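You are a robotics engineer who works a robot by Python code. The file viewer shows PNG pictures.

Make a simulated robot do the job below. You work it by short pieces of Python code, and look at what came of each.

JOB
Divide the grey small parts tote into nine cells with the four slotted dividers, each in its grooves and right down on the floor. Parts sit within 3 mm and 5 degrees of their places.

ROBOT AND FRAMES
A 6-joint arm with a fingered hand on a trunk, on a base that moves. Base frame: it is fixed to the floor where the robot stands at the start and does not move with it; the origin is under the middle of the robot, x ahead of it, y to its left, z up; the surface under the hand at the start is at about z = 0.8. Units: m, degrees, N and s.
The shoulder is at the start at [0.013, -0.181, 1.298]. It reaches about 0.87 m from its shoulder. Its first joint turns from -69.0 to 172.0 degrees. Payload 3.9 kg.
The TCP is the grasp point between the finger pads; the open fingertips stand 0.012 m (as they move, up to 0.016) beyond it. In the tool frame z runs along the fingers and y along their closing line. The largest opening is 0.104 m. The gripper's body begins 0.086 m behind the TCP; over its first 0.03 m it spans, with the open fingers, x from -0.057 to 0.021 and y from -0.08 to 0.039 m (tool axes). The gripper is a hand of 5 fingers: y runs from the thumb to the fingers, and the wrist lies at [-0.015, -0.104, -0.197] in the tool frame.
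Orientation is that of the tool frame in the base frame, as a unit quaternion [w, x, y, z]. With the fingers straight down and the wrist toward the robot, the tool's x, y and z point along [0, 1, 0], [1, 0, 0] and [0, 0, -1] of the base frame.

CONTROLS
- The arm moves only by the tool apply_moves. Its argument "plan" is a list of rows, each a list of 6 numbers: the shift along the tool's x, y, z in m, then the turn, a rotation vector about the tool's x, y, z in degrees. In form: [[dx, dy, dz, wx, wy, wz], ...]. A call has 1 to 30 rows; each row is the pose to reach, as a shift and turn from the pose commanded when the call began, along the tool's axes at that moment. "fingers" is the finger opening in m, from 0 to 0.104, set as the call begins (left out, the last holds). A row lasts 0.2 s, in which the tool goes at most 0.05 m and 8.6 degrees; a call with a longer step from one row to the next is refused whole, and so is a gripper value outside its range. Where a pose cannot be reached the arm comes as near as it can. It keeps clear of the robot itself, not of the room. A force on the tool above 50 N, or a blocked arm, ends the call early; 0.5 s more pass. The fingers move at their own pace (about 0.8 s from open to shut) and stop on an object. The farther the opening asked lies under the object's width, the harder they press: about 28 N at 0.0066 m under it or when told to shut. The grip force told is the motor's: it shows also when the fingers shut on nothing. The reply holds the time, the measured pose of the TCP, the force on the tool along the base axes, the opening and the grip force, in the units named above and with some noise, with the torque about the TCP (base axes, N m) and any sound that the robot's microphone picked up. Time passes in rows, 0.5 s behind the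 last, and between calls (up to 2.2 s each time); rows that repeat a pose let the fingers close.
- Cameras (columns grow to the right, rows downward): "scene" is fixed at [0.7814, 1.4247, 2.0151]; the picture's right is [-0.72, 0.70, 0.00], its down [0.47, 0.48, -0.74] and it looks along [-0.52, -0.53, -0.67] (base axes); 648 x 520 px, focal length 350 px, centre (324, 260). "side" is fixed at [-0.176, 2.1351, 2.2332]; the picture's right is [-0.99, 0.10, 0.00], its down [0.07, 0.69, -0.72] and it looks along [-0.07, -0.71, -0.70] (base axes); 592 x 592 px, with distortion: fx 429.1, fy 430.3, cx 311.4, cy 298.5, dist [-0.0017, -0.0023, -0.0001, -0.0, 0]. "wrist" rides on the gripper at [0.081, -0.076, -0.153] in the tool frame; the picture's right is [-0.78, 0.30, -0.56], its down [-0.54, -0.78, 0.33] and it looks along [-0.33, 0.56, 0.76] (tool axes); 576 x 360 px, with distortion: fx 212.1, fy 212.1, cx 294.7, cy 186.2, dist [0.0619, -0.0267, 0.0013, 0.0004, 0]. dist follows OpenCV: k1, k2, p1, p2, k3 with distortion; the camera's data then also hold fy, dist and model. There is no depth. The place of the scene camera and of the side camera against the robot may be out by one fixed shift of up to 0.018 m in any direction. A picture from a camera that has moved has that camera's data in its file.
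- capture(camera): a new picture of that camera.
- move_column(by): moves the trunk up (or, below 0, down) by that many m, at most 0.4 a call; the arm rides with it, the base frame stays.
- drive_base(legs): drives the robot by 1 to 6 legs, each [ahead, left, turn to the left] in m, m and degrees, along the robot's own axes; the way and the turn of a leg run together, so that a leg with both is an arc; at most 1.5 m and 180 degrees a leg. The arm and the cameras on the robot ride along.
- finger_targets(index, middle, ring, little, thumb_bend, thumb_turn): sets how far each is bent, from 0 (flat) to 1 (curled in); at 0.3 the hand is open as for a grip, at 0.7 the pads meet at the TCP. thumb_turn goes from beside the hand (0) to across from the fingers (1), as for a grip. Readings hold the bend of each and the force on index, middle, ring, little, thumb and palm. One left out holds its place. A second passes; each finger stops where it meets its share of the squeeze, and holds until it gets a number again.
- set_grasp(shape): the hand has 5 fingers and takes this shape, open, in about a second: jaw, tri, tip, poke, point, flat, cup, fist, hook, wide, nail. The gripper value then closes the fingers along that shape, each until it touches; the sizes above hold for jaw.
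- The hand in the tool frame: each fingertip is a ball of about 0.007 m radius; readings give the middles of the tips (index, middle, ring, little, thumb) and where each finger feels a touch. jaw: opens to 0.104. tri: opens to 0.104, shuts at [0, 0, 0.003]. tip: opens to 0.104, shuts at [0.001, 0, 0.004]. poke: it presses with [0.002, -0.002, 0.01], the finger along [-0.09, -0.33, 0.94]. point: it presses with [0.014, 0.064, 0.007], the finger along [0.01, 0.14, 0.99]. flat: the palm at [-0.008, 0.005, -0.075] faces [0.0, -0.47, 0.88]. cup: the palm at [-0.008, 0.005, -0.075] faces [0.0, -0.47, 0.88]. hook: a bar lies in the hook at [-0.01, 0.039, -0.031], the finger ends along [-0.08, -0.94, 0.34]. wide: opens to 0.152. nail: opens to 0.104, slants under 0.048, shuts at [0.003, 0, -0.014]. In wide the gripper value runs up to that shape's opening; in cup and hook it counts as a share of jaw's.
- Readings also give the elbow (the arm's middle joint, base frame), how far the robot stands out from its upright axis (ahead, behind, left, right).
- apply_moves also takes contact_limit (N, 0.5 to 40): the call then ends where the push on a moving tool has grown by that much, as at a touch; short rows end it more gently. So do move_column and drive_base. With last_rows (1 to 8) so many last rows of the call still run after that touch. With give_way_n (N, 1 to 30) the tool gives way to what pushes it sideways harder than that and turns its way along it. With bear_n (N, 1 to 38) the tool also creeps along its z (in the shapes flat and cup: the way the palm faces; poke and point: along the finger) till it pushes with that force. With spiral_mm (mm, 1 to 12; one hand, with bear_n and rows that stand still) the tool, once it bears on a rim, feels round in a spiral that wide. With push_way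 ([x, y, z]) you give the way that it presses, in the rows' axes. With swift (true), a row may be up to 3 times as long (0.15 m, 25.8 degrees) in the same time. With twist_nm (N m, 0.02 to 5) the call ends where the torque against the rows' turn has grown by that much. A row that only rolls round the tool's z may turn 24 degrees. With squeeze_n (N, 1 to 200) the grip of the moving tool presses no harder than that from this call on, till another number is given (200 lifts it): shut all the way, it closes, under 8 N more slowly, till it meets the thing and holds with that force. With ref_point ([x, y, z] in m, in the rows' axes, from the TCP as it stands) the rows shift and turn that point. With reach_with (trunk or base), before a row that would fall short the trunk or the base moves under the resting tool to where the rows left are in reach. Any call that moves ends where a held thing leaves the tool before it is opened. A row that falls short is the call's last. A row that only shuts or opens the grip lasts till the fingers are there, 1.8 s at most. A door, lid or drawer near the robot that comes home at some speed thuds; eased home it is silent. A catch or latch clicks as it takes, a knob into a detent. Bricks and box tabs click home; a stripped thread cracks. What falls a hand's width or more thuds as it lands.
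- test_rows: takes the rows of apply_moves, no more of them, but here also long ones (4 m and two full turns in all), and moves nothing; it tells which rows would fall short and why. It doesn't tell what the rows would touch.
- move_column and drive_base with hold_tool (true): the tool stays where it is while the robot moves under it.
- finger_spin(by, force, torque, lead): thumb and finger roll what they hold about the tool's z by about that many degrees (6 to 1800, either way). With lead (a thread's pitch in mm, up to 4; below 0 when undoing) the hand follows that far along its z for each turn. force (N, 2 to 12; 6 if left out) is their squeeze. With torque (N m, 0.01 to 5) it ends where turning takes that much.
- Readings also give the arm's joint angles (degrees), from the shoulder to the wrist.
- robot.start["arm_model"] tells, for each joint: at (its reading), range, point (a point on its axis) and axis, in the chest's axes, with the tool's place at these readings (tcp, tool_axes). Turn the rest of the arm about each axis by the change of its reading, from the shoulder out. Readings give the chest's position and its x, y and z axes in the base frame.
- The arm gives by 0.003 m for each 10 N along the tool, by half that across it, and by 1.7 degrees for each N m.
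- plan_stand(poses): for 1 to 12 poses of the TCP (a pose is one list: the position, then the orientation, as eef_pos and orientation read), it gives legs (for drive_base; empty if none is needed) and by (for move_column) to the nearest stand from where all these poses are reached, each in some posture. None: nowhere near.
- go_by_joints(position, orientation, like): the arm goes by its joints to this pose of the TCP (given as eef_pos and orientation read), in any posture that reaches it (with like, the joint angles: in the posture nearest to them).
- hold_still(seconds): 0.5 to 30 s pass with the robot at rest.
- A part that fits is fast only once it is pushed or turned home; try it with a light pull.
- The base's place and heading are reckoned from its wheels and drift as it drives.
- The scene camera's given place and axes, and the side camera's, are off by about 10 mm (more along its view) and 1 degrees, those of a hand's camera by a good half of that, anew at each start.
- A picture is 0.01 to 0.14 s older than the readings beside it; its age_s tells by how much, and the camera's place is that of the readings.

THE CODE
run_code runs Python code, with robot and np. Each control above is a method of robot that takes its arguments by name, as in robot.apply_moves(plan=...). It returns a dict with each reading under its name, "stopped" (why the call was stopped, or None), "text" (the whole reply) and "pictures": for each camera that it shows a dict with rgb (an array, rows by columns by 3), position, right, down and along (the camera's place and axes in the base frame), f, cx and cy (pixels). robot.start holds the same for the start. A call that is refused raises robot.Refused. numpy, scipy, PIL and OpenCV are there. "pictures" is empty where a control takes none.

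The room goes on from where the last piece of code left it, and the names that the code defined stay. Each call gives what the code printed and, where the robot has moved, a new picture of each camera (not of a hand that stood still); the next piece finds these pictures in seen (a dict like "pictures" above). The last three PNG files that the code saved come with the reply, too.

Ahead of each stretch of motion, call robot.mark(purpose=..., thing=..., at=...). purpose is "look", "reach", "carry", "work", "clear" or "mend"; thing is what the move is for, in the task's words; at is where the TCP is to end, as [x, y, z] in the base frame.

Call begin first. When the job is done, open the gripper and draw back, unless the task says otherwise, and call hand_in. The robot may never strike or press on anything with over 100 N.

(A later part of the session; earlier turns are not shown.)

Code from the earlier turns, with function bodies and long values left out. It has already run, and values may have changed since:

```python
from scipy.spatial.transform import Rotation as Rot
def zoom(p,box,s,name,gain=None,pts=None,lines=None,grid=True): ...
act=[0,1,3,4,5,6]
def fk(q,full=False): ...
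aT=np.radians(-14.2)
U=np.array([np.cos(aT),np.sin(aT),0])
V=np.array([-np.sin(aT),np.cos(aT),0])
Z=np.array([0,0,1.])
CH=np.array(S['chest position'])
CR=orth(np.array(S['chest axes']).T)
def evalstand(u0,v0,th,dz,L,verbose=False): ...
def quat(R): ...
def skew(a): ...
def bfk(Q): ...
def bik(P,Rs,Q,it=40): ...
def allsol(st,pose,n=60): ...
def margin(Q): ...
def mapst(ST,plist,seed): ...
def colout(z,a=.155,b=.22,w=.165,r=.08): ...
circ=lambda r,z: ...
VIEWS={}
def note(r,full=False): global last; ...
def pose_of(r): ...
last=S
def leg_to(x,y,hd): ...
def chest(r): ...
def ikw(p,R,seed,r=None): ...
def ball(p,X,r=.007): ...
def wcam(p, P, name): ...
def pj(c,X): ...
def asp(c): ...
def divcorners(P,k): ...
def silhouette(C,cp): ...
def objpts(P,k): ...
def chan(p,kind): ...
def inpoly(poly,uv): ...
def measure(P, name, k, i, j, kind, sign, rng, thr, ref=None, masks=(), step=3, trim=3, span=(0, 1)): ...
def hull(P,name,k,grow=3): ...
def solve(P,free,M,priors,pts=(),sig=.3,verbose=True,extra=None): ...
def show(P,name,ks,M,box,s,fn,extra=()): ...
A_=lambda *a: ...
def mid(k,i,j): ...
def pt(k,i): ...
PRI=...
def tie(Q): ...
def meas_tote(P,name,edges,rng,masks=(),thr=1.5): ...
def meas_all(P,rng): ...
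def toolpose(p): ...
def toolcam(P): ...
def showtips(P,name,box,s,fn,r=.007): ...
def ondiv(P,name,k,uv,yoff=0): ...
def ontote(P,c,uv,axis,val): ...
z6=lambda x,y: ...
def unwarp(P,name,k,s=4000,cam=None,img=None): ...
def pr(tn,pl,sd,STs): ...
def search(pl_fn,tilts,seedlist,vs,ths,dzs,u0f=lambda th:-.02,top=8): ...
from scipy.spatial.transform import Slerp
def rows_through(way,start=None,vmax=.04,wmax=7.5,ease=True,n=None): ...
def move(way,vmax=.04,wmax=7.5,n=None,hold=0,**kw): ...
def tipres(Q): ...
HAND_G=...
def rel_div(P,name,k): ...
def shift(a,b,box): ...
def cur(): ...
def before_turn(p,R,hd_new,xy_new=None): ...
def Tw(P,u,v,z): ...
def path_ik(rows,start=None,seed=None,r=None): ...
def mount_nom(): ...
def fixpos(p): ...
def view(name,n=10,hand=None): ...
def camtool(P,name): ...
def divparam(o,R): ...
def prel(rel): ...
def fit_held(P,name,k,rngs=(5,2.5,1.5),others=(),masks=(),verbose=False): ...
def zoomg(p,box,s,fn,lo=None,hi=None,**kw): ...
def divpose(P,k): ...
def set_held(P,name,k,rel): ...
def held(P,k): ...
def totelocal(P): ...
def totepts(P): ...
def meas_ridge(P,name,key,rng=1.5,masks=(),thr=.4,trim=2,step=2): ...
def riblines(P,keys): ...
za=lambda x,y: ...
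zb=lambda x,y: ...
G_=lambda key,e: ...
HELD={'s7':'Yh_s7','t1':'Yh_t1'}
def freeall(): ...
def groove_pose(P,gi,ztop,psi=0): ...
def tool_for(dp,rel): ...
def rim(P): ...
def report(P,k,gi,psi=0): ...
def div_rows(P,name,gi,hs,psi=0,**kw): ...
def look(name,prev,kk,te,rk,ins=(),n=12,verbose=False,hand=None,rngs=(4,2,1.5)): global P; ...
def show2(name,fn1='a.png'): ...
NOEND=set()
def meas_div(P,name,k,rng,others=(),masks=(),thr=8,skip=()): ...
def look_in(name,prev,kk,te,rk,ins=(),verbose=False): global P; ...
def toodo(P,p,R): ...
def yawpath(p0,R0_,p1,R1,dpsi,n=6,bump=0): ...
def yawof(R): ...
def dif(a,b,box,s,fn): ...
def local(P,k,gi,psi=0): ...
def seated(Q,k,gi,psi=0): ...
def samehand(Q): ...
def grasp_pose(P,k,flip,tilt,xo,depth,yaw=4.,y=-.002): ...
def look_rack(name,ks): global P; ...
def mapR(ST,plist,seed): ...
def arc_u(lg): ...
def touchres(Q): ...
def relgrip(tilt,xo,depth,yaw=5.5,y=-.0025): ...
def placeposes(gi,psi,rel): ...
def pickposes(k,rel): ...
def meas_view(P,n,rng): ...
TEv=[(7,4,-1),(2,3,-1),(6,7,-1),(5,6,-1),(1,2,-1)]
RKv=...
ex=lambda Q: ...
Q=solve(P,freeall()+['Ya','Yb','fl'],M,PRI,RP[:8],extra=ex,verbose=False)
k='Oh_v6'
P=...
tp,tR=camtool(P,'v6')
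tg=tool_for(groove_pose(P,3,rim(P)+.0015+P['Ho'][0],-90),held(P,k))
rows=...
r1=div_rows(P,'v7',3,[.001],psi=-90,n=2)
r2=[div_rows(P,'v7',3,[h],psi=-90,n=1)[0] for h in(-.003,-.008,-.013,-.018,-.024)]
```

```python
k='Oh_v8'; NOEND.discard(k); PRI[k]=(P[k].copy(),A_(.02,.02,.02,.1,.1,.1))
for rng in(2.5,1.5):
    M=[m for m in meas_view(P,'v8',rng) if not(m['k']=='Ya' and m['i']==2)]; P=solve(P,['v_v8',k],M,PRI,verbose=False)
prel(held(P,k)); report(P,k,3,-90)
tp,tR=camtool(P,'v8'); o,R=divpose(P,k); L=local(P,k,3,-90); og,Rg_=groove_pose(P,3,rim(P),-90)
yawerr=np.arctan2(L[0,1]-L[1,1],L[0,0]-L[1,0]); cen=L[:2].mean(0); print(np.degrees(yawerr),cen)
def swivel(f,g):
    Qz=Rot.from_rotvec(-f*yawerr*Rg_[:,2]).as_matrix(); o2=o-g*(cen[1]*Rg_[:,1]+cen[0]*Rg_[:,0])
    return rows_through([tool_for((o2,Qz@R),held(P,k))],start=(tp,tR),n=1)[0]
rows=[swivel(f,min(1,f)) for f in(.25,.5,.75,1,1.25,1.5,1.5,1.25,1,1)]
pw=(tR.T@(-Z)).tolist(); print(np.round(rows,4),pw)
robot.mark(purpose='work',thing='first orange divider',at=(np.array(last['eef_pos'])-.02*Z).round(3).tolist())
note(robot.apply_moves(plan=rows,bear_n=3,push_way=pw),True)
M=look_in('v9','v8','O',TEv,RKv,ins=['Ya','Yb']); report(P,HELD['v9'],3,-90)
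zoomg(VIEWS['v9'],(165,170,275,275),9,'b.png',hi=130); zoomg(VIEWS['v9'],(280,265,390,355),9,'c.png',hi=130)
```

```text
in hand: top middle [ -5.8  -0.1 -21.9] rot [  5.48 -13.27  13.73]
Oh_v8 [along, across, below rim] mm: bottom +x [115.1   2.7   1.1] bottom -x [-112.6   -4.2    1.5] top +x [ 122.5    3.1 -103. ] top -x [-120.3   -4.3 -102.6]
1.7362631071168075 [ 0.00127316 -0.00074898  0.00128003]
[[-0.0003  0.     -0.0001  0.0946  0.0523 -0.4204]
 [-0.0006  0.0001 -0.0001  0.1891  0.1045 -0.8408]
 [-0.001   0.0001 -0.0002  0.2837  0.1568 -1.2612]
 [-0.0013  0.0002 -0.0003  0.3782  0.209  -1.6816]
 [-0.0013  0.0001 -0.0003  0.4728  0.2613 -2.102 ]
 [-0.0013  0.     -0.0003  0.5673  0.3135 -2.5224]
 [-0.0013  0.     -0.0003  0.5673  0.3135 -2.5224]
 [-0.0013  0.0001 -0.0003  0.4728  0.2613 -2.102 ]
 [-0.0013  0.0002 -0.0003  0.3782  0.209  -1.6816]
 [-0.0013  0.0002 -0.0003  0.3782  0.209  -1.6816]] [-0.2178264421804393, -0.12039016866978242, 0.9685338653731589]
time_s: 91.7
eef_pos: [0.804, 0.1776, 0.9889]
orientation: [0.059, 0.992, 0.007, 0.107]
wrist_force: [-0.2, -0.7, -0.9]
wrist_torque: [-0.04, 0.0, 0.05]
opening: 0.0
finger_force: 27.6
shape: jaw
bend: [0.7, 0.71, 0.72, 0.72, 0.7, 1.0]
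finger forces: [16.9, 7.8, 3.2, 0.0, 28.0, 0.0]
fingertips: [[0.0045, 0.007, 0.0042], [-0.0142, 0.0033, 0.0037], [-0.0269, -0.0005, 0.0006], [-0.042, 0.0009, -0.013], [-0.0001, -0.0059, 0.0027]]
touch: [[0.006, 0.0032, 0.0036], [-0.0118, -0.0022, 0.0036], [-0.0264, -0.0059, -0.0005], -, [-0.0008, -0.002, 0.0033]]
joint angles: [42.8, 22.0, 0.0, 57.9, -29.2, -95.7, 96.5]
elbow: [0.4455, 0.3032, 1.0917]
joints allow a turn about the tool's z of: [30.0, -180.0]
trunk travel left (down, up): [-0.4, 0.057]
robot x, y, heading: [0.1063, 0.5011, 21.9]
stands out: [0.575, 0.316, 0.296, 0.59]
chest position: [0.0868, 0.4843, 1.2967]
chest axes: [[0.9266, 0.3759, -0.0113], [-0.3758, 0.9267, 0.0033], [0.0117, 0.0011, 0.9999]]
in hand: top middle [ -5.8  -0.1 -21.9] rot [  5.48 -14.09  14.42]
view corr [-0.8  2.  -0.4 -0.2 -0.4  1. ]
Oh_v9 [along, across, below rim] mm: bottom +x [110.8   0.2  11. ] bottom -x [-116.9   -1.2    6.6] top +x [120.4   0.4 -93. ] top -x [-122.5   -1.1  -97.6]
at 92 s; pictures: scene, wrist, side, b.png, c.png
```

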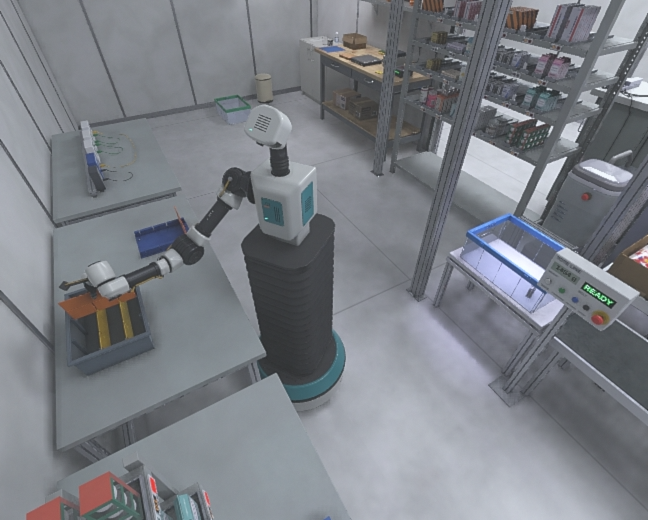

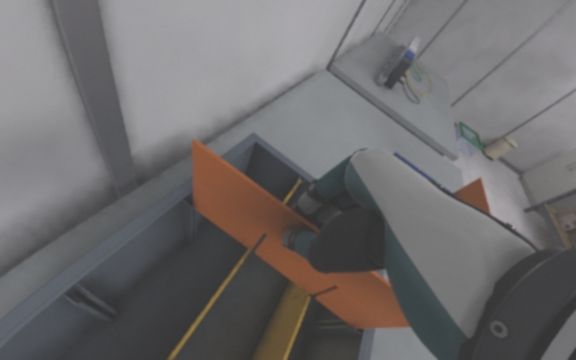

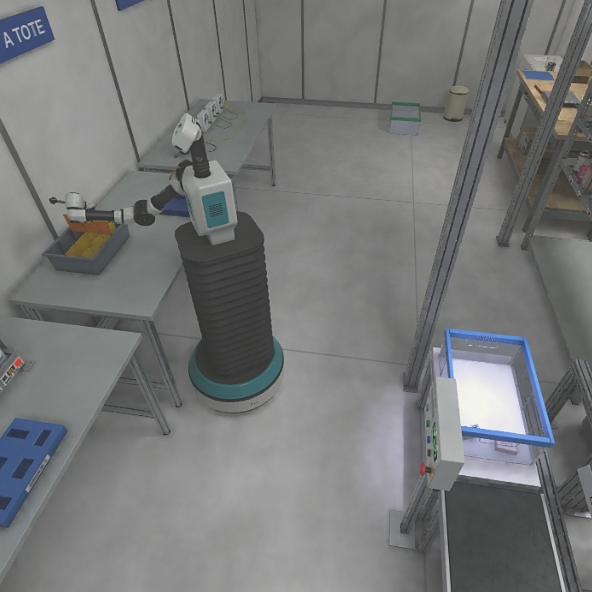

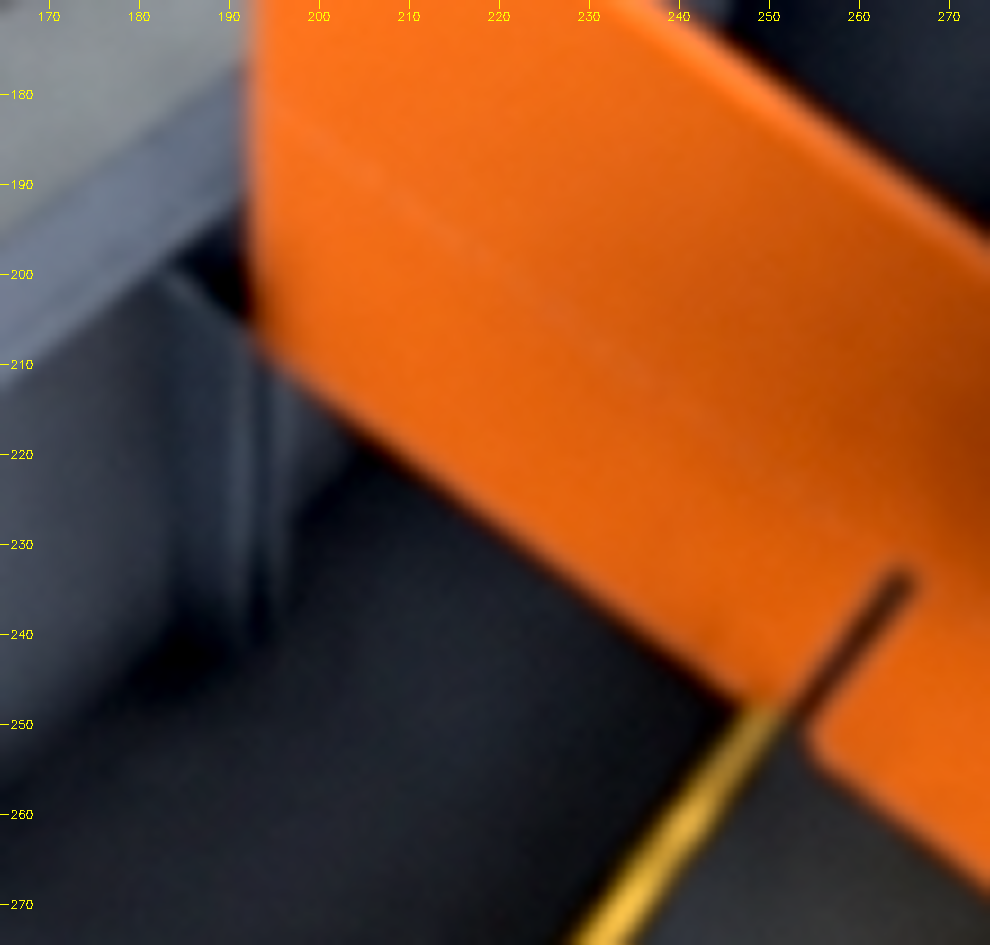

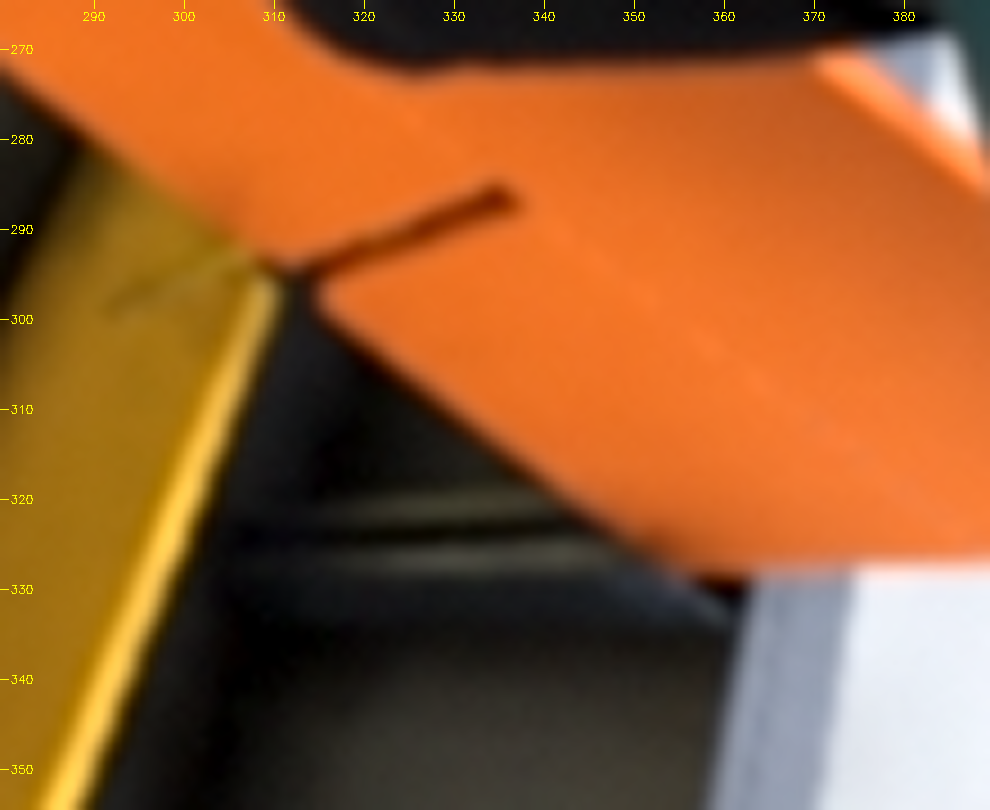

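```python
print(report(P,HELD['v9'],3,-90))
print(cur())
print(TEv,RKv)
```

```text
Oh_v9 [along, across, below rim] mm: bottom +x [110.8   0.2  11. ] bottom -x [-116.9   -1.2    6.6] top +x [120.4   0.4 -93. ] top -x [-122.5   -1.1  -97.6]
None
(array([0.80410552, 0.17693368, 0.98887578]), array([[ 0.97730307,  0.00148306,  0.21184077],
       [ 0.02659812, -0.99292148, -0.11575607],
       [ 0.21016958,  0.11876332, -0.97042466]]))
[(7, 4, -1), (2, 3, -1), (6, 7, -1), (5, 6, -1), (1, 2, -1)] [('top', 2, 1, 1), ('top', 2, 1, -1), ('front', 3, -1, 1), ('front', 3, -1, -1), ('front', 2, 1, 1), ('front', 2, 1, -1), ('front', 3, 1, 1), ('front', 3, 1, -1)]
at 92 s; pictures: none, as the robot has not moved
```

```python
rows=[div_rows(P,'v9',3,[h],psi=-90,n=1)[0] for h in(-.011,-.017,-.026,-.036)]
print(np.round(rows,4))
tp=tool_for(groove_pose(P,3,rim(P)-.1088+P['Ho'][0],-90),held(P,HELD['v9']))[0]; print(tp)
robot.mark(purpose='carry',thing='first orange divider',at=[float(x) for x in tp])
r=robot.apply_moves(plan=[list(map(float,x)) for x in rows],contact_limit=5); note(r)
M=look_in('v10','v9','O',TEv,RKv,ins=['Ya','Yb']); report(P,HELD['v10'],3,-90)
show(P,'v10',['T',HELD['v10'],'Ya','Yb'],M,None,2,'v10.png') if False else None
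```

```text
[[ 0.0008  0.0004  0.0023 -0.249   1.0976 -0.2809]
 [-0.0004 -0.0003  0.0081 -0.249   1.0976 -0.2809]
 [-0.0023 -0.0014  0.0169 -0.249   1.0976 -0.2809]
 [-0.0045 -0.0026  0.0266 -0.249   1.0976 -0.2809]]
[0.80208344 0.16659683 0.88866746]
{'time_s': 93.3, 'eef_pos': [0.8052, 0.1771, 0.961], 'orientation': [0.063, 0.991, 0.006, 0.115], 'wrist_force': [-0.8, -0.2, -0.6], 'wrist_torque': [0.01, -0.03, -0.03], 'opening': 0.0, 'finger_force': 27.9, 'finger forces': [16.8, 7.1, 2.9, 0.1, 27.2, 0.0], 'joint angles': [41.1, 21.5, 0.0, 55.1, -29.7, -91.5, 100.0], 'robot x, y, heading': [0.1063, 0.5011, 21.9], 'stopped': None}
in hand: top middle [ -5.8  -0.1 -22.7] rot [  6.09 -14.06  14.56]
view corr [-0.2  1.4  0.6 -0.7 -0.9  2.5]
Oh_v10 [along, across, below rim] mm: bottom +x [114.9   0.   35.3] bottom -x [-112.9   -1.4   35.9] top +x [122.1   1.1 -68.8] top -x [-120.8   -0.5  -68.2]
at 93 s; pictures: scene, wrist, side
```

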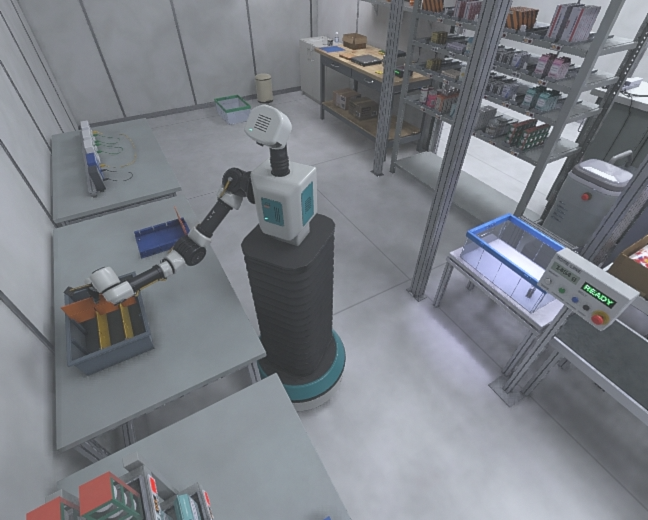

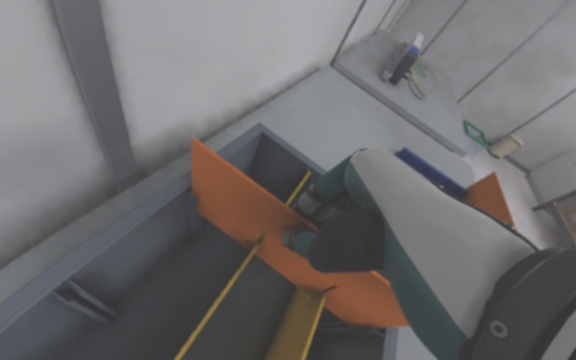

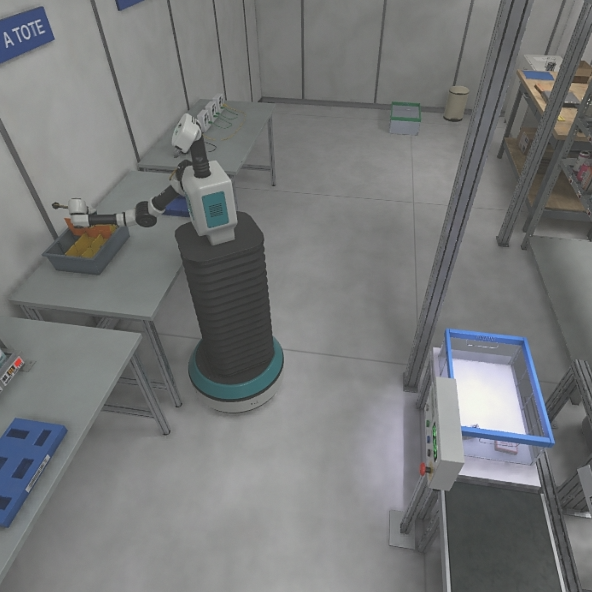

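```python
show(P,'v10',['T',HELD['v10'],'Ya','Yb'],M,(130,100,470,360),4,'v10.png',extra=riblines(P,RKv))
zoom(VIEWS['v10'],(130,100,470,360),4,'v10raw.png',gain=1.5)
```

```text
at 93 s; pictures: v10.png, v10raw.png
```

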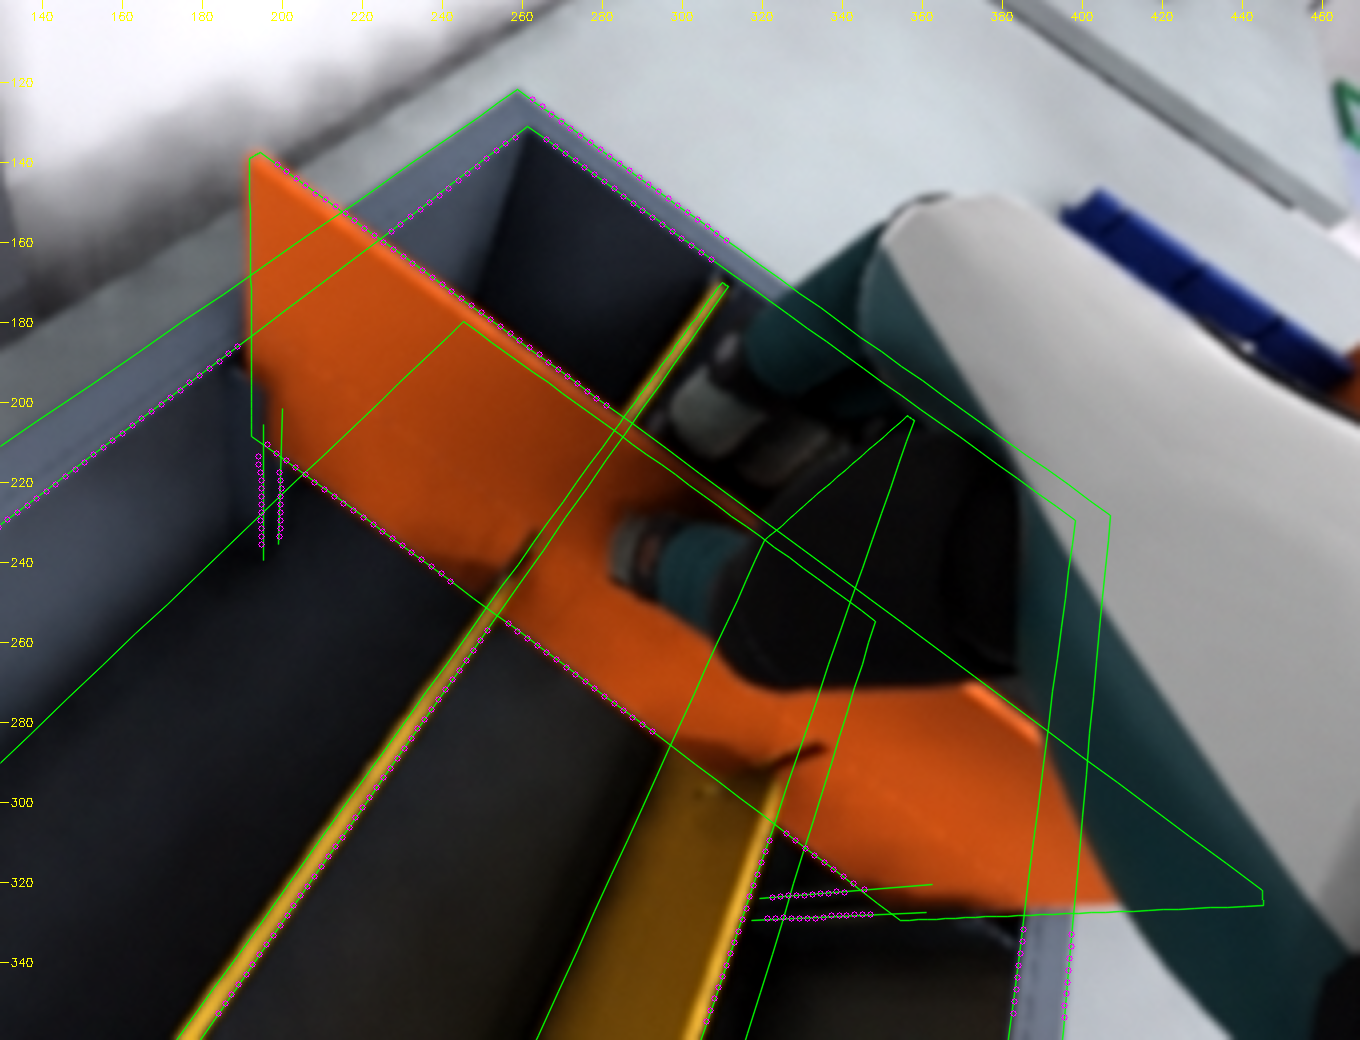

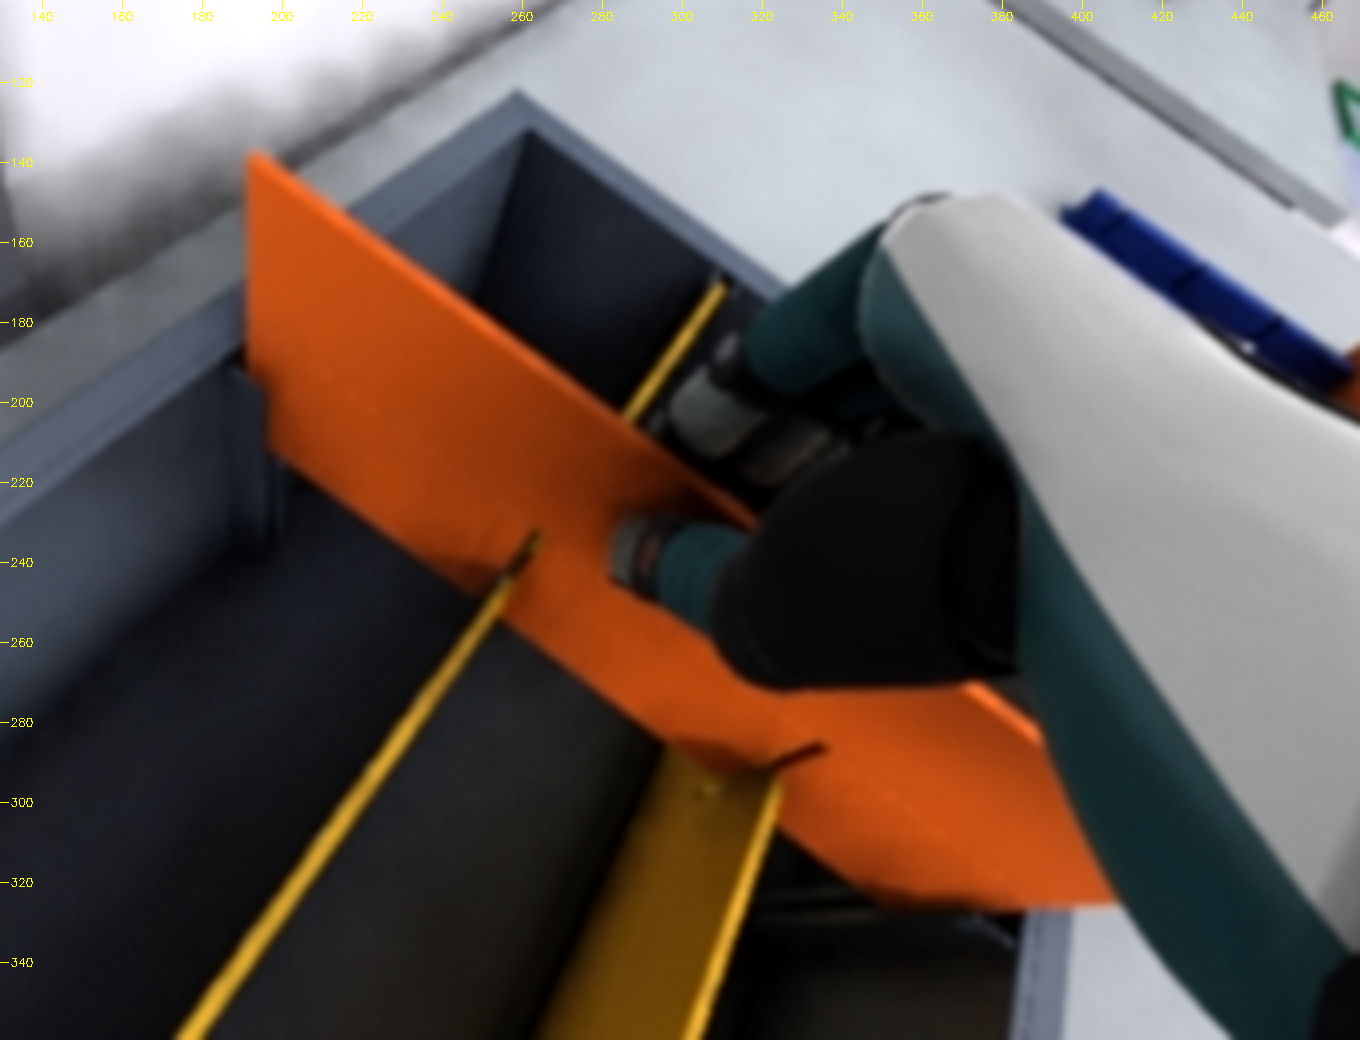

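```python
hs=(-.046,-.056,-.066,-.078,-.090,-.100,-.107,-.112,-.117)
rows=[div_rows(P,'v10',3,[h],psi=-90,n=1)[0] for h in hs]
print(np.round(rows,4))
r=robot.apply_moves(plan=[list(map(float,x)) for x in rows],contact_limit=10); note(r)
M=look_in('v11','v10','O',TEv,RKv,ins=['Ya','Yb']); report(P,HELD['v11'],3,-90)
show(P,'v11',['T',HELD['v11'],'Ya','Yb'],M,(130,60,470,360),4,'v11.png',extra=riblines(P,RKv))
zoom(VIEWS['v11'],(130,60,470,360),4,'v11raw.png',gain=1.5)
```

```text
[[-0.0031 -0.0017  0.0099 -0.3929 -0.2304 -0.5099]
 [-0.0054 -0.0029  0.0195 -0.3929 -0.2304 -0.5099]
 [-0.0077 -0.0042  0.0292 -0.3929 -0.2304 -0.5099]
 [-0.0105 -0.0057  0.0407 -0.3929 -0.2304 -0.5099]
 [-0.0133 -0.0072  0.0523 -0.3929 -0.2304 -0.5099]
 [-0.0156 -0.0085  0.062  -0.3929 -0.2304 -0.5099]
 [-0.0172 -0.0094  0.0687 -0.3929 -0.2304 -0.5099]
 [-0.0184 -0.01    0.0735 -0.3929 -0.2304 -0.5099]
 [-0.0195 -0.0106  0.0784 -0.3929 -0.2304 -0.5099]]
{'time_s': 97.4, 'eef_pos': [0.8044, 0.1764, 0.8888], 'orientation': [0.068, 0.991, 0.01, 0.116], 'wrist_force': [-0.4, 0.2, 1.7], 'wrist_torque': [-0.03, 0.04, -0.05], 'opening': 0.0, 'finger_force': 27.9, 'finger forces': [17.8, 6.9, 3.2, 0.0, 28.1, 0.0], 'joint angles': [40.0, 19.4, 0.0, 43.2, -32.1, -81.1, 107.6], 'robot x, y, heading': [0.1063, 0.5011, 21.9], 'stopped': "stopped in row 9: the force on the tool changed by as much as was asked; the commanded pose now lies on the row's line, as far along as the tool got"}
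in hand: top middle [ -5.8   0.2 -22.8] rot [  6.09 -14.05  14.57]
view corr [ 0.2  0.9 -0.8  0.5  2.4  2.9]
Oh_v11 [along, across, below rim] mm: bottom +x [114.1   1.4 109. ] bottom -x [-113.6    1.4  109.1] top +x [121.6   1.2   4.9] top -x [-121.3    1.2    5. ]
at 97 s; pictures: scene, wrist, side, v11.png, v11raw.png
```

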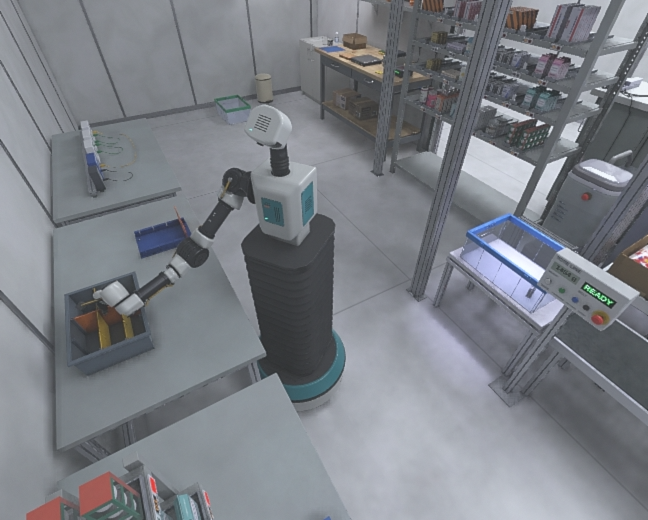

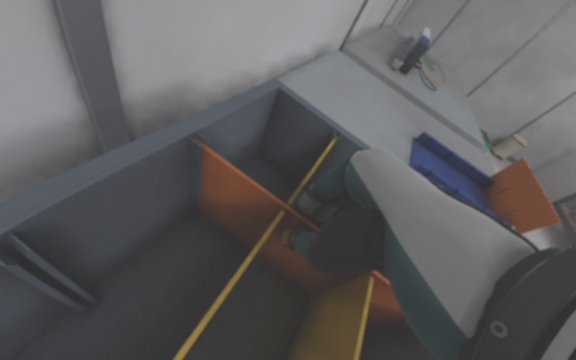

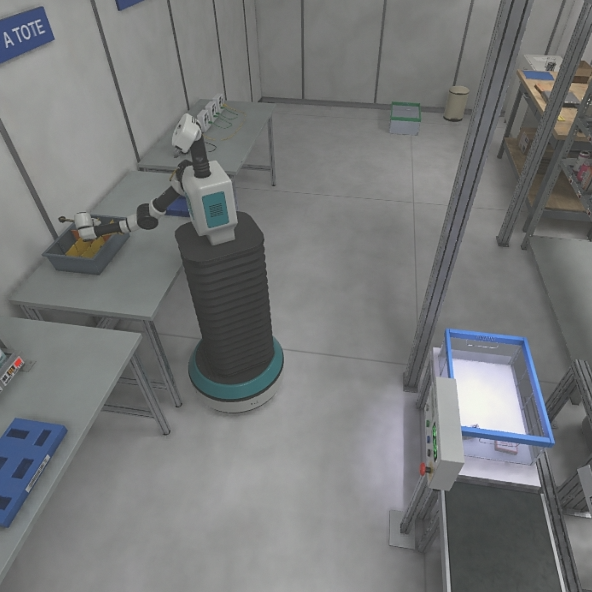

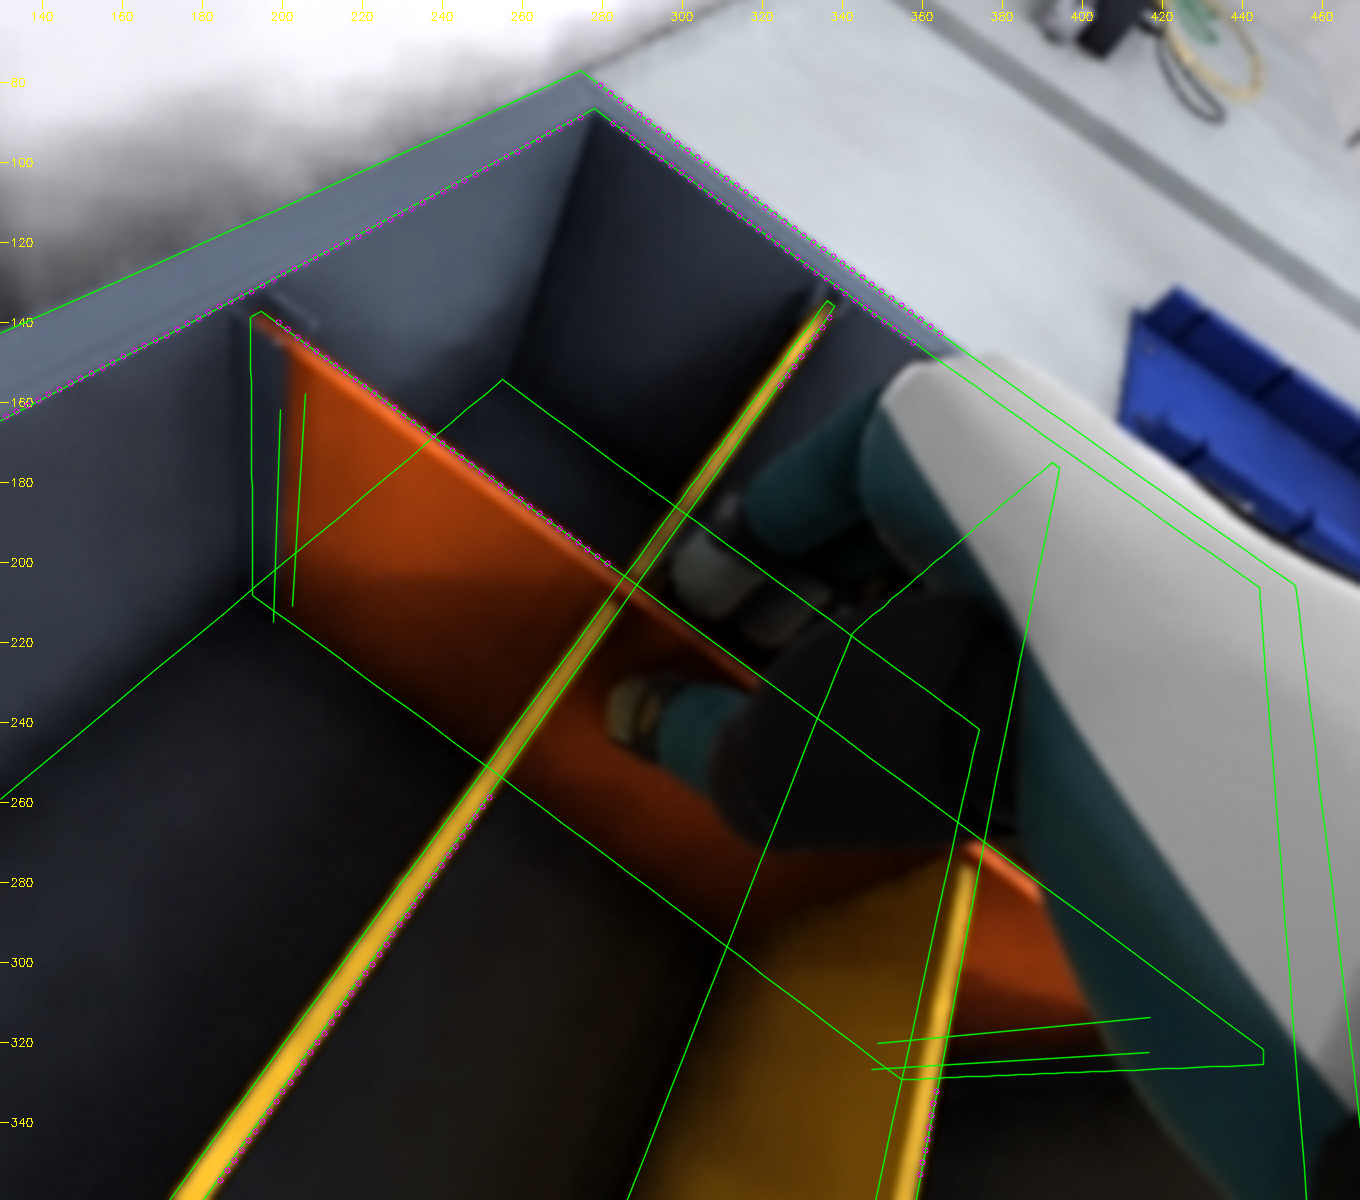

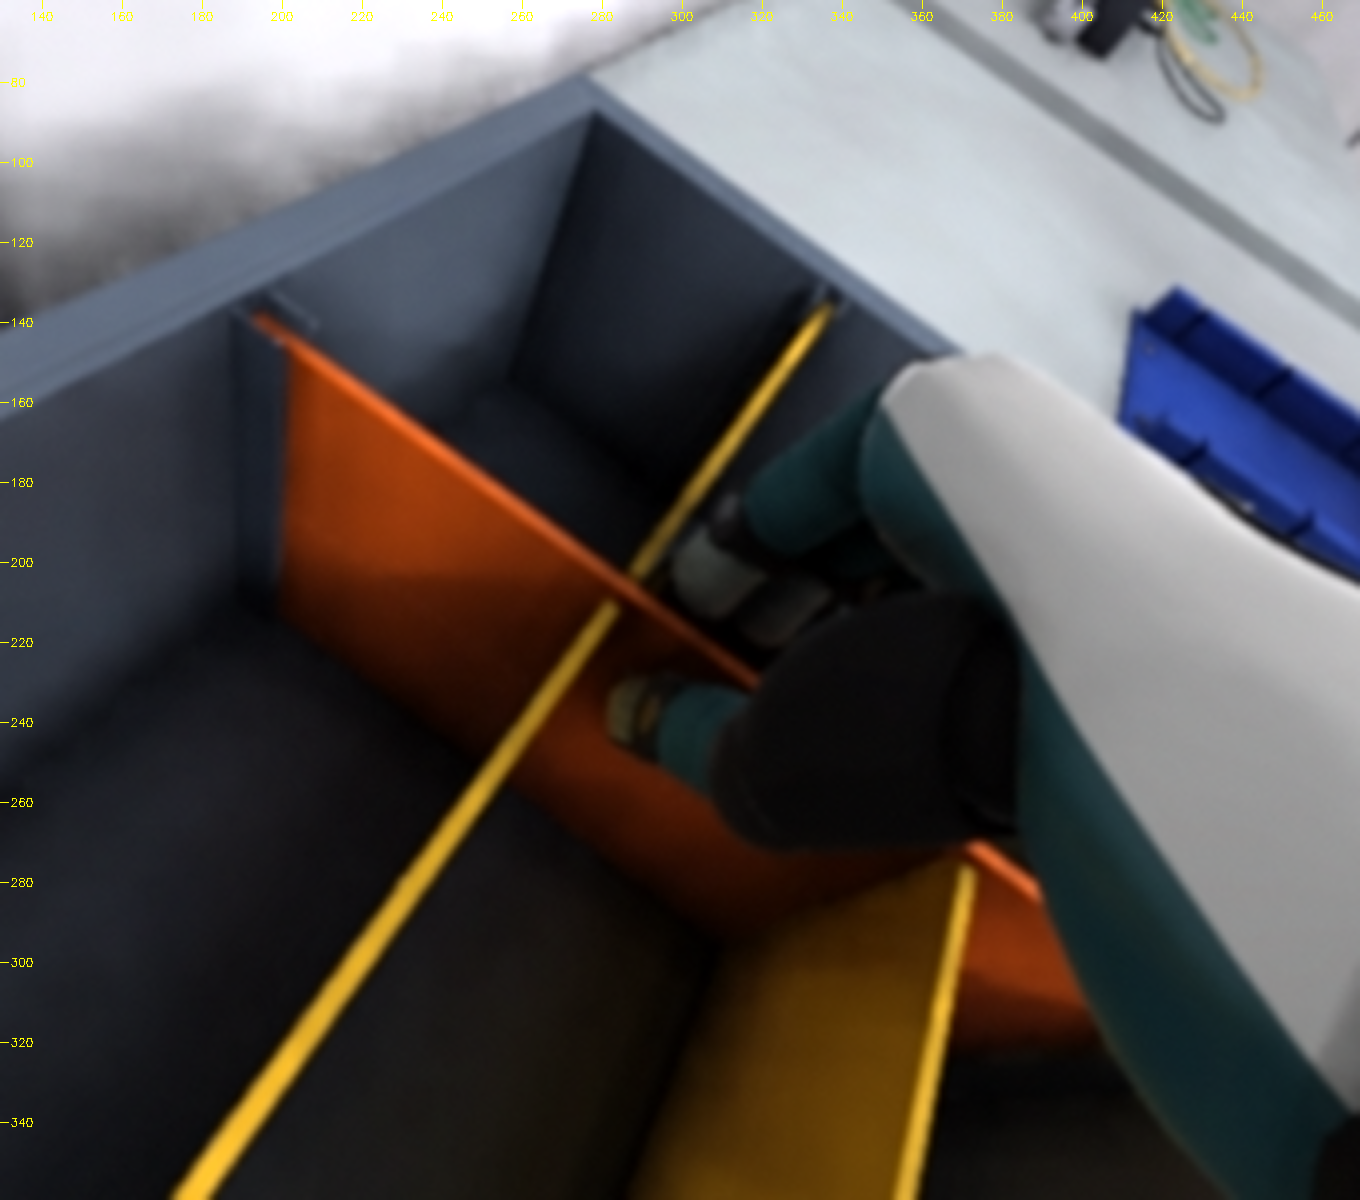

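```python
import itertools
print(CH,CR.round(3),act)
for tilt in(0,-4,-8):
    rel=relgrip(tilt,.031,.021,5.5)
    ST=[(u,v,th,0) for u in(-.02,) for v in np.arange(.26,.56,.02) for th in np.arange(-40,10,3)]
    M_,Q=mapR(ST,pickposes('O2',rel),[40,20,0,50,-30,-90,60]); i=np.argsort(-M_)[:4]
    print('pick',tilt,[(np.round(ST[j],3).tolist(),round(M_[j],1)) for j in i],Q[i[0]].round(0))
    ST=[(u,v,th,0) for u in(-.015,) for v in np.arange(.24,.56,.02) for th in np.arange(30,80,2)]
    M_,Q=mapR(ST,placeposes(2,90,rel),[50,30,0,50,20,-80,-40]); i=np.argsort(-M_)[:4]
    print('place',tilt,[(np.round(ST[j],3).tolist(),round(M_[j],1)) for j in i],Q[i[0]].round(0))
```

```text
[-0.0285 -0.0039  1.2975] [[ 1.     0.     0.01 ]
 [ 0.     1.    -0.003]
 [-0.01   0.003  1.   ]] [0, 1, 3, 4, 5, 6]
pick 0 [([-0.02, 0.42, -16.0, 0.0], np.float64(34.5)), ([-0.02, 0.54, -16.0, 0.0], np.float64(34.2)), ([-0.02, 0.56, -16.0, 0.0], np.float64(33.9)), ([-0.02, 0.52, -16.0, 0.0], np.float64(33.4))] [[ 14.  51.   0. 109.  59. -78.  -5.]
 [ 10.  43.   0. 103.  53. -73. -12.]
 [  9.  39.   0.  97.  50. -69. -18.]]
place 0 [([-0.015, 0.36, 58.0, 0.0], np.float64(27.2)), ([-0.015, 0.32, 60.0, 0.0], np.float64(26.5)), ([-0.015, 0.34, 60.0, 0.0], np.float64(26.3)), ([-0.015, 0.3, 62.0, 0.0], np.float64(26.1))] [[ 32.  58.   0.  72.  79. -87. -49.]
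 [ 29.  53.   0.  66.  77. -82. -56.]
 [ 31.  47.   0.  54.  73. -77. -66.]]
pick -4 [([-0.02, 0.56, -16.0, 0.0], np.float64(34.9)), ([-0.02, 0.44, -16.0, 0.0], np.float64(34.7)), ([-0.02, 0.54, -16.0, 0.0], np.float64(34.1)), ([-0.02, 0.46, -16.0, 0.0], np.float64(33.8))] [[ 31.  50.   0.  79.  61. -79. -31.]
 [ 27.  46.   0.  72.  59. -72. -37.]
 [ 27.  42.   0.  65.  58. -67. -42.]]
place -4 [([-0.015, 0.28, 62.0, 0.0], np.float64(29.9)), ([-0.015, 0.26, 64.0, 0.0], np.float64(29.7)), ([-0.015, 0.34, 58.0, 0.0], np.float64(29.3)), ([-0.015, 0.3, 60.0, 0.0], np.float64(28.9))] [[ 35.  53.   0.  73.  70. -85. -45.]
 [ 31.  49.   0.  67.  68. -78. -52.]
 [ 32.  44.   0.  56.  65. -72. -61.]]
pick -8 [([-0.02, 0.46, -16.0, 0.0], np.float64(35.1)), ([-0.02, 0.56, -16.0, 0.0], np.float64(34.8)), ([-0.02, 0.44, -16.0, 0.0], np.float64(34.6)), ([-0.02, 0.48, -16.0, 0.0], np.float64(34.3))] [[ 16.  50.   0. 106.  53. -78. -11.]
 [ 11.  43.   0. 100.  47. -71. -17.]
 [ 10.  39.   0.  94.  44. -66. -22.]]
place -8 [([-0.015, 0.24, 64.0, 0.0], np.float64(32.1)), ([-0.015, 0.32, 58.0, 0.0], np.float64(31.6)), ([-0.015, 0.26, 62.0, 0.0], np.float64(31.3)), ([-0.015, 0.3, 60.0, 0.0], np.float64(31.3))] [[ 36.  50.   0.  74.  63. -83. -44.]
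 [ 32.  47.   0.  69.  62. -75. -50.]
 [ 32.  42.   0.  58.  60. -68. -59.]]
at 97 s; pictures: none, as the robot has not moved
```

```python
o,Rd_=divpose(P,HELD['v11']); P['Oa']=np.r_[o,yawof(Rd_),0,0]; print(P['Oa'].round(4), PRI.get('Ya'))
gp,gR,Rd=grasp_pose(P,'O2',False,0,.031,.021,yaw=5); print(gp,np.degrees(yawof(gR)))
xy=(-.02*U+.42*V)[:2]; hd=-16+np.degrees(aT); lg=leg_to(xy[0],xy[1],hd); print(xy,hd,lg,arc_u(lg))
p0,R0=cur()
ap,aR=toodo(P,gp+.085*Z,gR); 
# the same pose as seen from the next stand
b=P['b_7']; print(b)
p1,R1=before_turn(gp+.085*Z,gR,hd+np.degrees(b[2]),xy+b[:2])
dpsi=(yawof(R1)-yawof(R0)+np.pi)%(2*np.pi)-np.pi; print(p1,np.degrees(dpsi))
way=[(p0+.055*Z,R0)]+yawpath(p0+.055*Z,R0,p1,R1,dpsi,10,bump=.02)
rows=[[0.]*6]+rows_through(way,start=(p0,R0),vmax=.03,wmax=8)
print(len(rows)); print(path_ik(np.array(rows),start=(p0,R0)))
print(robot.test_rows(plan=rows)['text'])
```

```text
[ 0.7913  0.1681  0.9082 -1.8205  0.      0.    ] (array([ 0.82888787,  0.19511441,  0.90838522, -0.24955579,  0.        ,  0.        ]), array([0.003, 0.003, 0.004, 0.01 , 0.02 , 0.01 ]))
[ 0.30028131 -0.16452106  0.88910039] -9.145796854046162
[0.0836402  0.41207319] -30.2 [-0.016728108085976696, -0.09362566871986848, -52.099999999999994] [-0.019 -0.016 -0.013 -0.011 -0.01  -0.009 -0.01  -0.011 -0.013 -0.016 -0.02 ]
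[ 0.0030348   0.00050337 -0.01738273]
[0.69603726 0.32537499 0.97410039] 133.68617249260942
21
[[  24.    38.    68.    29.   -59.    10.     0.    43. ]
 [  24.    39.    70.    29.   -61.    11.     0.    45. ]
 [  24.    41.    74.    30.   -65.    12.     0.    44. ]
 [  24.    43.    77.    35.   -67.     8.     0.    42. ]
 [  24.    45.    78.    42.   -68.     1.     0.    40. ]
 [  25.    46.    78.    48.   -71.    -7.     0.    39. ]
 [  26.    47.    77.    54.   -74.   -15.     0.    38. ]
 [  28.    47.    76.    58.   -77.   -23.     0.    38. ]
 [  31.    46.    75.    60.   -82.   -30.     0.    33. ]
 [  33.    45.    73.    62.   -87.   -38.     0.    28. ]
 [  36.    44.    71.    63.   -92.   -45.     0.    23. ]
 [  39.    42.    69.    62.   -97.   -51.     0.    18. ]
 [  41.    40.    67.    61.  -102.   -58.     0.    13. ]
 [  43.    38.    66.    60.  -106.   -64.     0.     9. ]
 [  45.    36.    65.    58.  -111.   -70.     0.     4. ]
 [  46.    33.    64.    55.  -115.   -77.     0.     0. ]
 [  47.    31.    63.    52.  -115.   -83.    22.7    0. ]
 [  48.    29.    64.    49.  -115.   -89.    44.3    0. ]
 [  48.    26.    64.    46.  -115.   -95.    65.2    0. ]
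 [  48.    24.    66.    42.  -115.  -102.    84.9    0. ]
 [  48.    23.    66.    40.  -115.  -105.    94.6    0. ]]
every row is in reach
fingertips at the last pose, as now bent (base frame): [[0.697, 0.335, 0.968], [0.706, 0.321, 0.968], [0.715, 0.307, 0.972], [0.726, 0.297, 0.985], [0.691, 0.323, 0.97]]
at 97 s; pictures: scene, wrist, side
```

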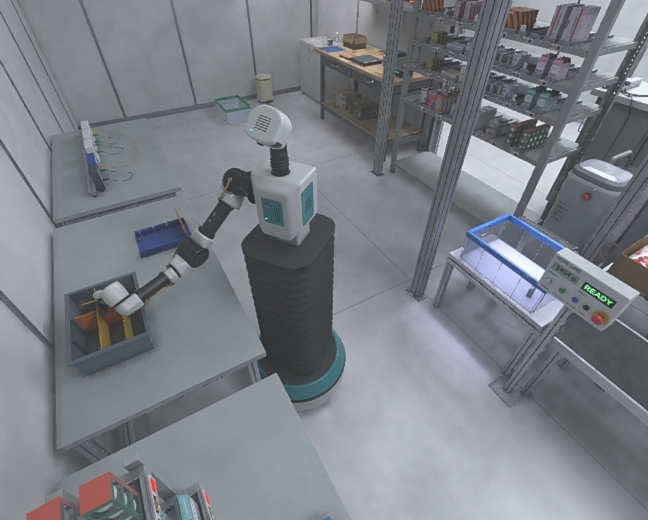

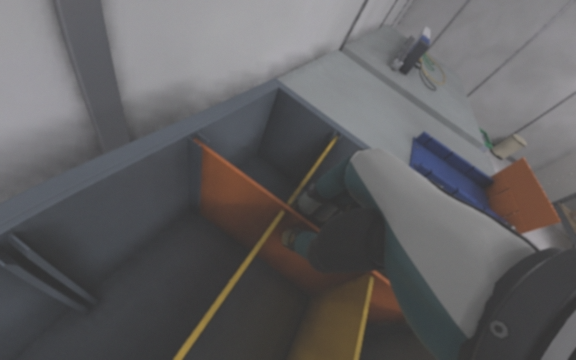

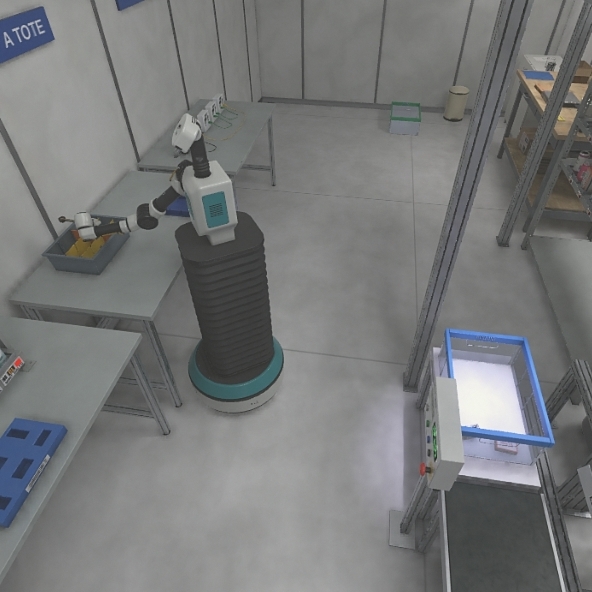

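```python
R0=np.array(robot.start['arm_model']['tool_axes']).T
u_,s_,vt=np.linalg.svd(R0); R0=u_@vt
c_,Rc_=chest(last); pp,RR=fk(np.array(last['joint angles']))[:2]; pc,Rcur=cur()
print(c_+Rc_@pp,pc,np.degrees(Rot.from_matrix((Rc_@RR).T@Rcur).as_rotvec()))
print(path_ik(np.array(rows),start=(pc,Rcur)))
```

```text
[0.80311247 0.17985738 0.89030859] [0.80476316 0.17599912 0.88832666] [ 0.1887628  -0.01784996  0.08564333]
[[ 40.   20.   42.  -32.  -80.  108.    0.1  17. ]
 [ 40.   20.   45.  -31.  -83.  106.    0.   20. ]
 [ 40.   21.   50.  -30.  -87.  103.    0.   25. ]
 [ 37.   22.   58.  -28.  -88.   97.    0.   27. ]
 [ 33.   23.   67.  -25.  -88.   90.    0.   27. ]
 [ 29.   24.   74.  -21.  -88.   83.    0.   27. ]
 [ 26.   26.   80.  -16.  -87.   77.    0.   28. ]
 [ 23.   27.   86.  -11.  -86.   71.    0.   29. ]
 [ 21.   29.   91.   -6.  -85.   66.    0.   30. ]
 [ 18.   31.   95.   -1.  -84.   60.    0.   31. ]
 [ 16.   34.   98.    5.  -82.   55.    0.   33. ]
 [ 14.   36.  101.   11.  -81.   50.    0.   34. ]
 [ 13.   38.  103.   17.  -79.   44.    0.   36. ]
 [ 12.   41.  105.   22.  -77.   39.    0.   38. ]
 [ 11.   42.  106.   28.  -76.   33.    0.   38. ]
 [ 10.   44.  107.   34.  -74.   26.    0.   37. ]
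 [ 10.   45.  108.   39.  -74.   19.    0.   36. ]
 [ 10.   46.  108.   44.  -73.   12.    0.   36. ]
 [ 10.   46.  108.   49.  -74.    4.    0.   36. ]
 [ 11.   46.  107.   53.  -75.   -4.    0.   37. ]
 [ 12.   46.  107.   55.  -76.   -8.    0.   37. ]]
at 97 s; pictures: none, as the robot has not moved
```

```python
robot.mark(purpose='clear',thing='first orange divider',at=[float(x) for x in p1])
r=robot.apply_moves(plan=rows,fingers=.026); note(r)
if r['stopped'] is None:
    pw=view('w0',10,HAND_G)
    robot.mark(purpose='reach',thing='second orange divider',at=[float(x) for x in gp])
    r=robot.drive_base(legs=[leg_to(xy[0],xy[1],hd)]); note(r)
    SES=9; P['b_9']=P['b_7'].copy(); PRI['b_9']=(np.zeros(3),A_(.015,.015,.02))
    pw=view('w1',12,HAND_G)
    show(P,'w1',['T','O2'],[],(0,0,576,360),3,'w1.png')
    zoom(VIEWS['w0'],(0,0,576,360),2,'w0.png',gain=1.3)
```

```text
{'time_s': 103.5, 'eef_pos': [0.6948, 0.3269, 0.9712], 'orientation': [-0.001, 0.392, 0.92, 0.001], 'wrist_force': [-0.5, 0.7, 0.2], 'wrist_torque': [0.05, 0.0, 0.02], 'opening': 0.0259, 'finger_force': 0.0, 'finger forces': [0.1, 0.0, 0.0, 0.0, 0.0, 0.0], 'joint angles': [12.0, 44.8, 0.0, 107.7, 53.9, -76.9, -7.7], 'robot x, y, heading': [0.1063, 0.5011, 21.9], 'stopped': None}
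{'time_s': 106.4, 'eef_pos': [0.3099, -0.1617, 0.9717], 'orientation': [-0.001, 0.757, 0.654, 0.001], 'wrist_force': [-0.5, 0.9, 0.8], 'wrist_torque': [0.0, -0.02, -0.04], 'opening': 0.0259, 'finger_force': 0.0, 'finger forces': [0.1, 0.1, 0.0, 0.0, 0.0, 0.1], 'joint angles': [12.0, 44.7, 0.0, 107.7, 53.8, -76.9, -7.8], 'robot x, y, heading': [0.0835, 0.4133, -30.2], 'stopped': None}
at 106 s; pictures: scene, wrist, side, w1.png, w0.png
```

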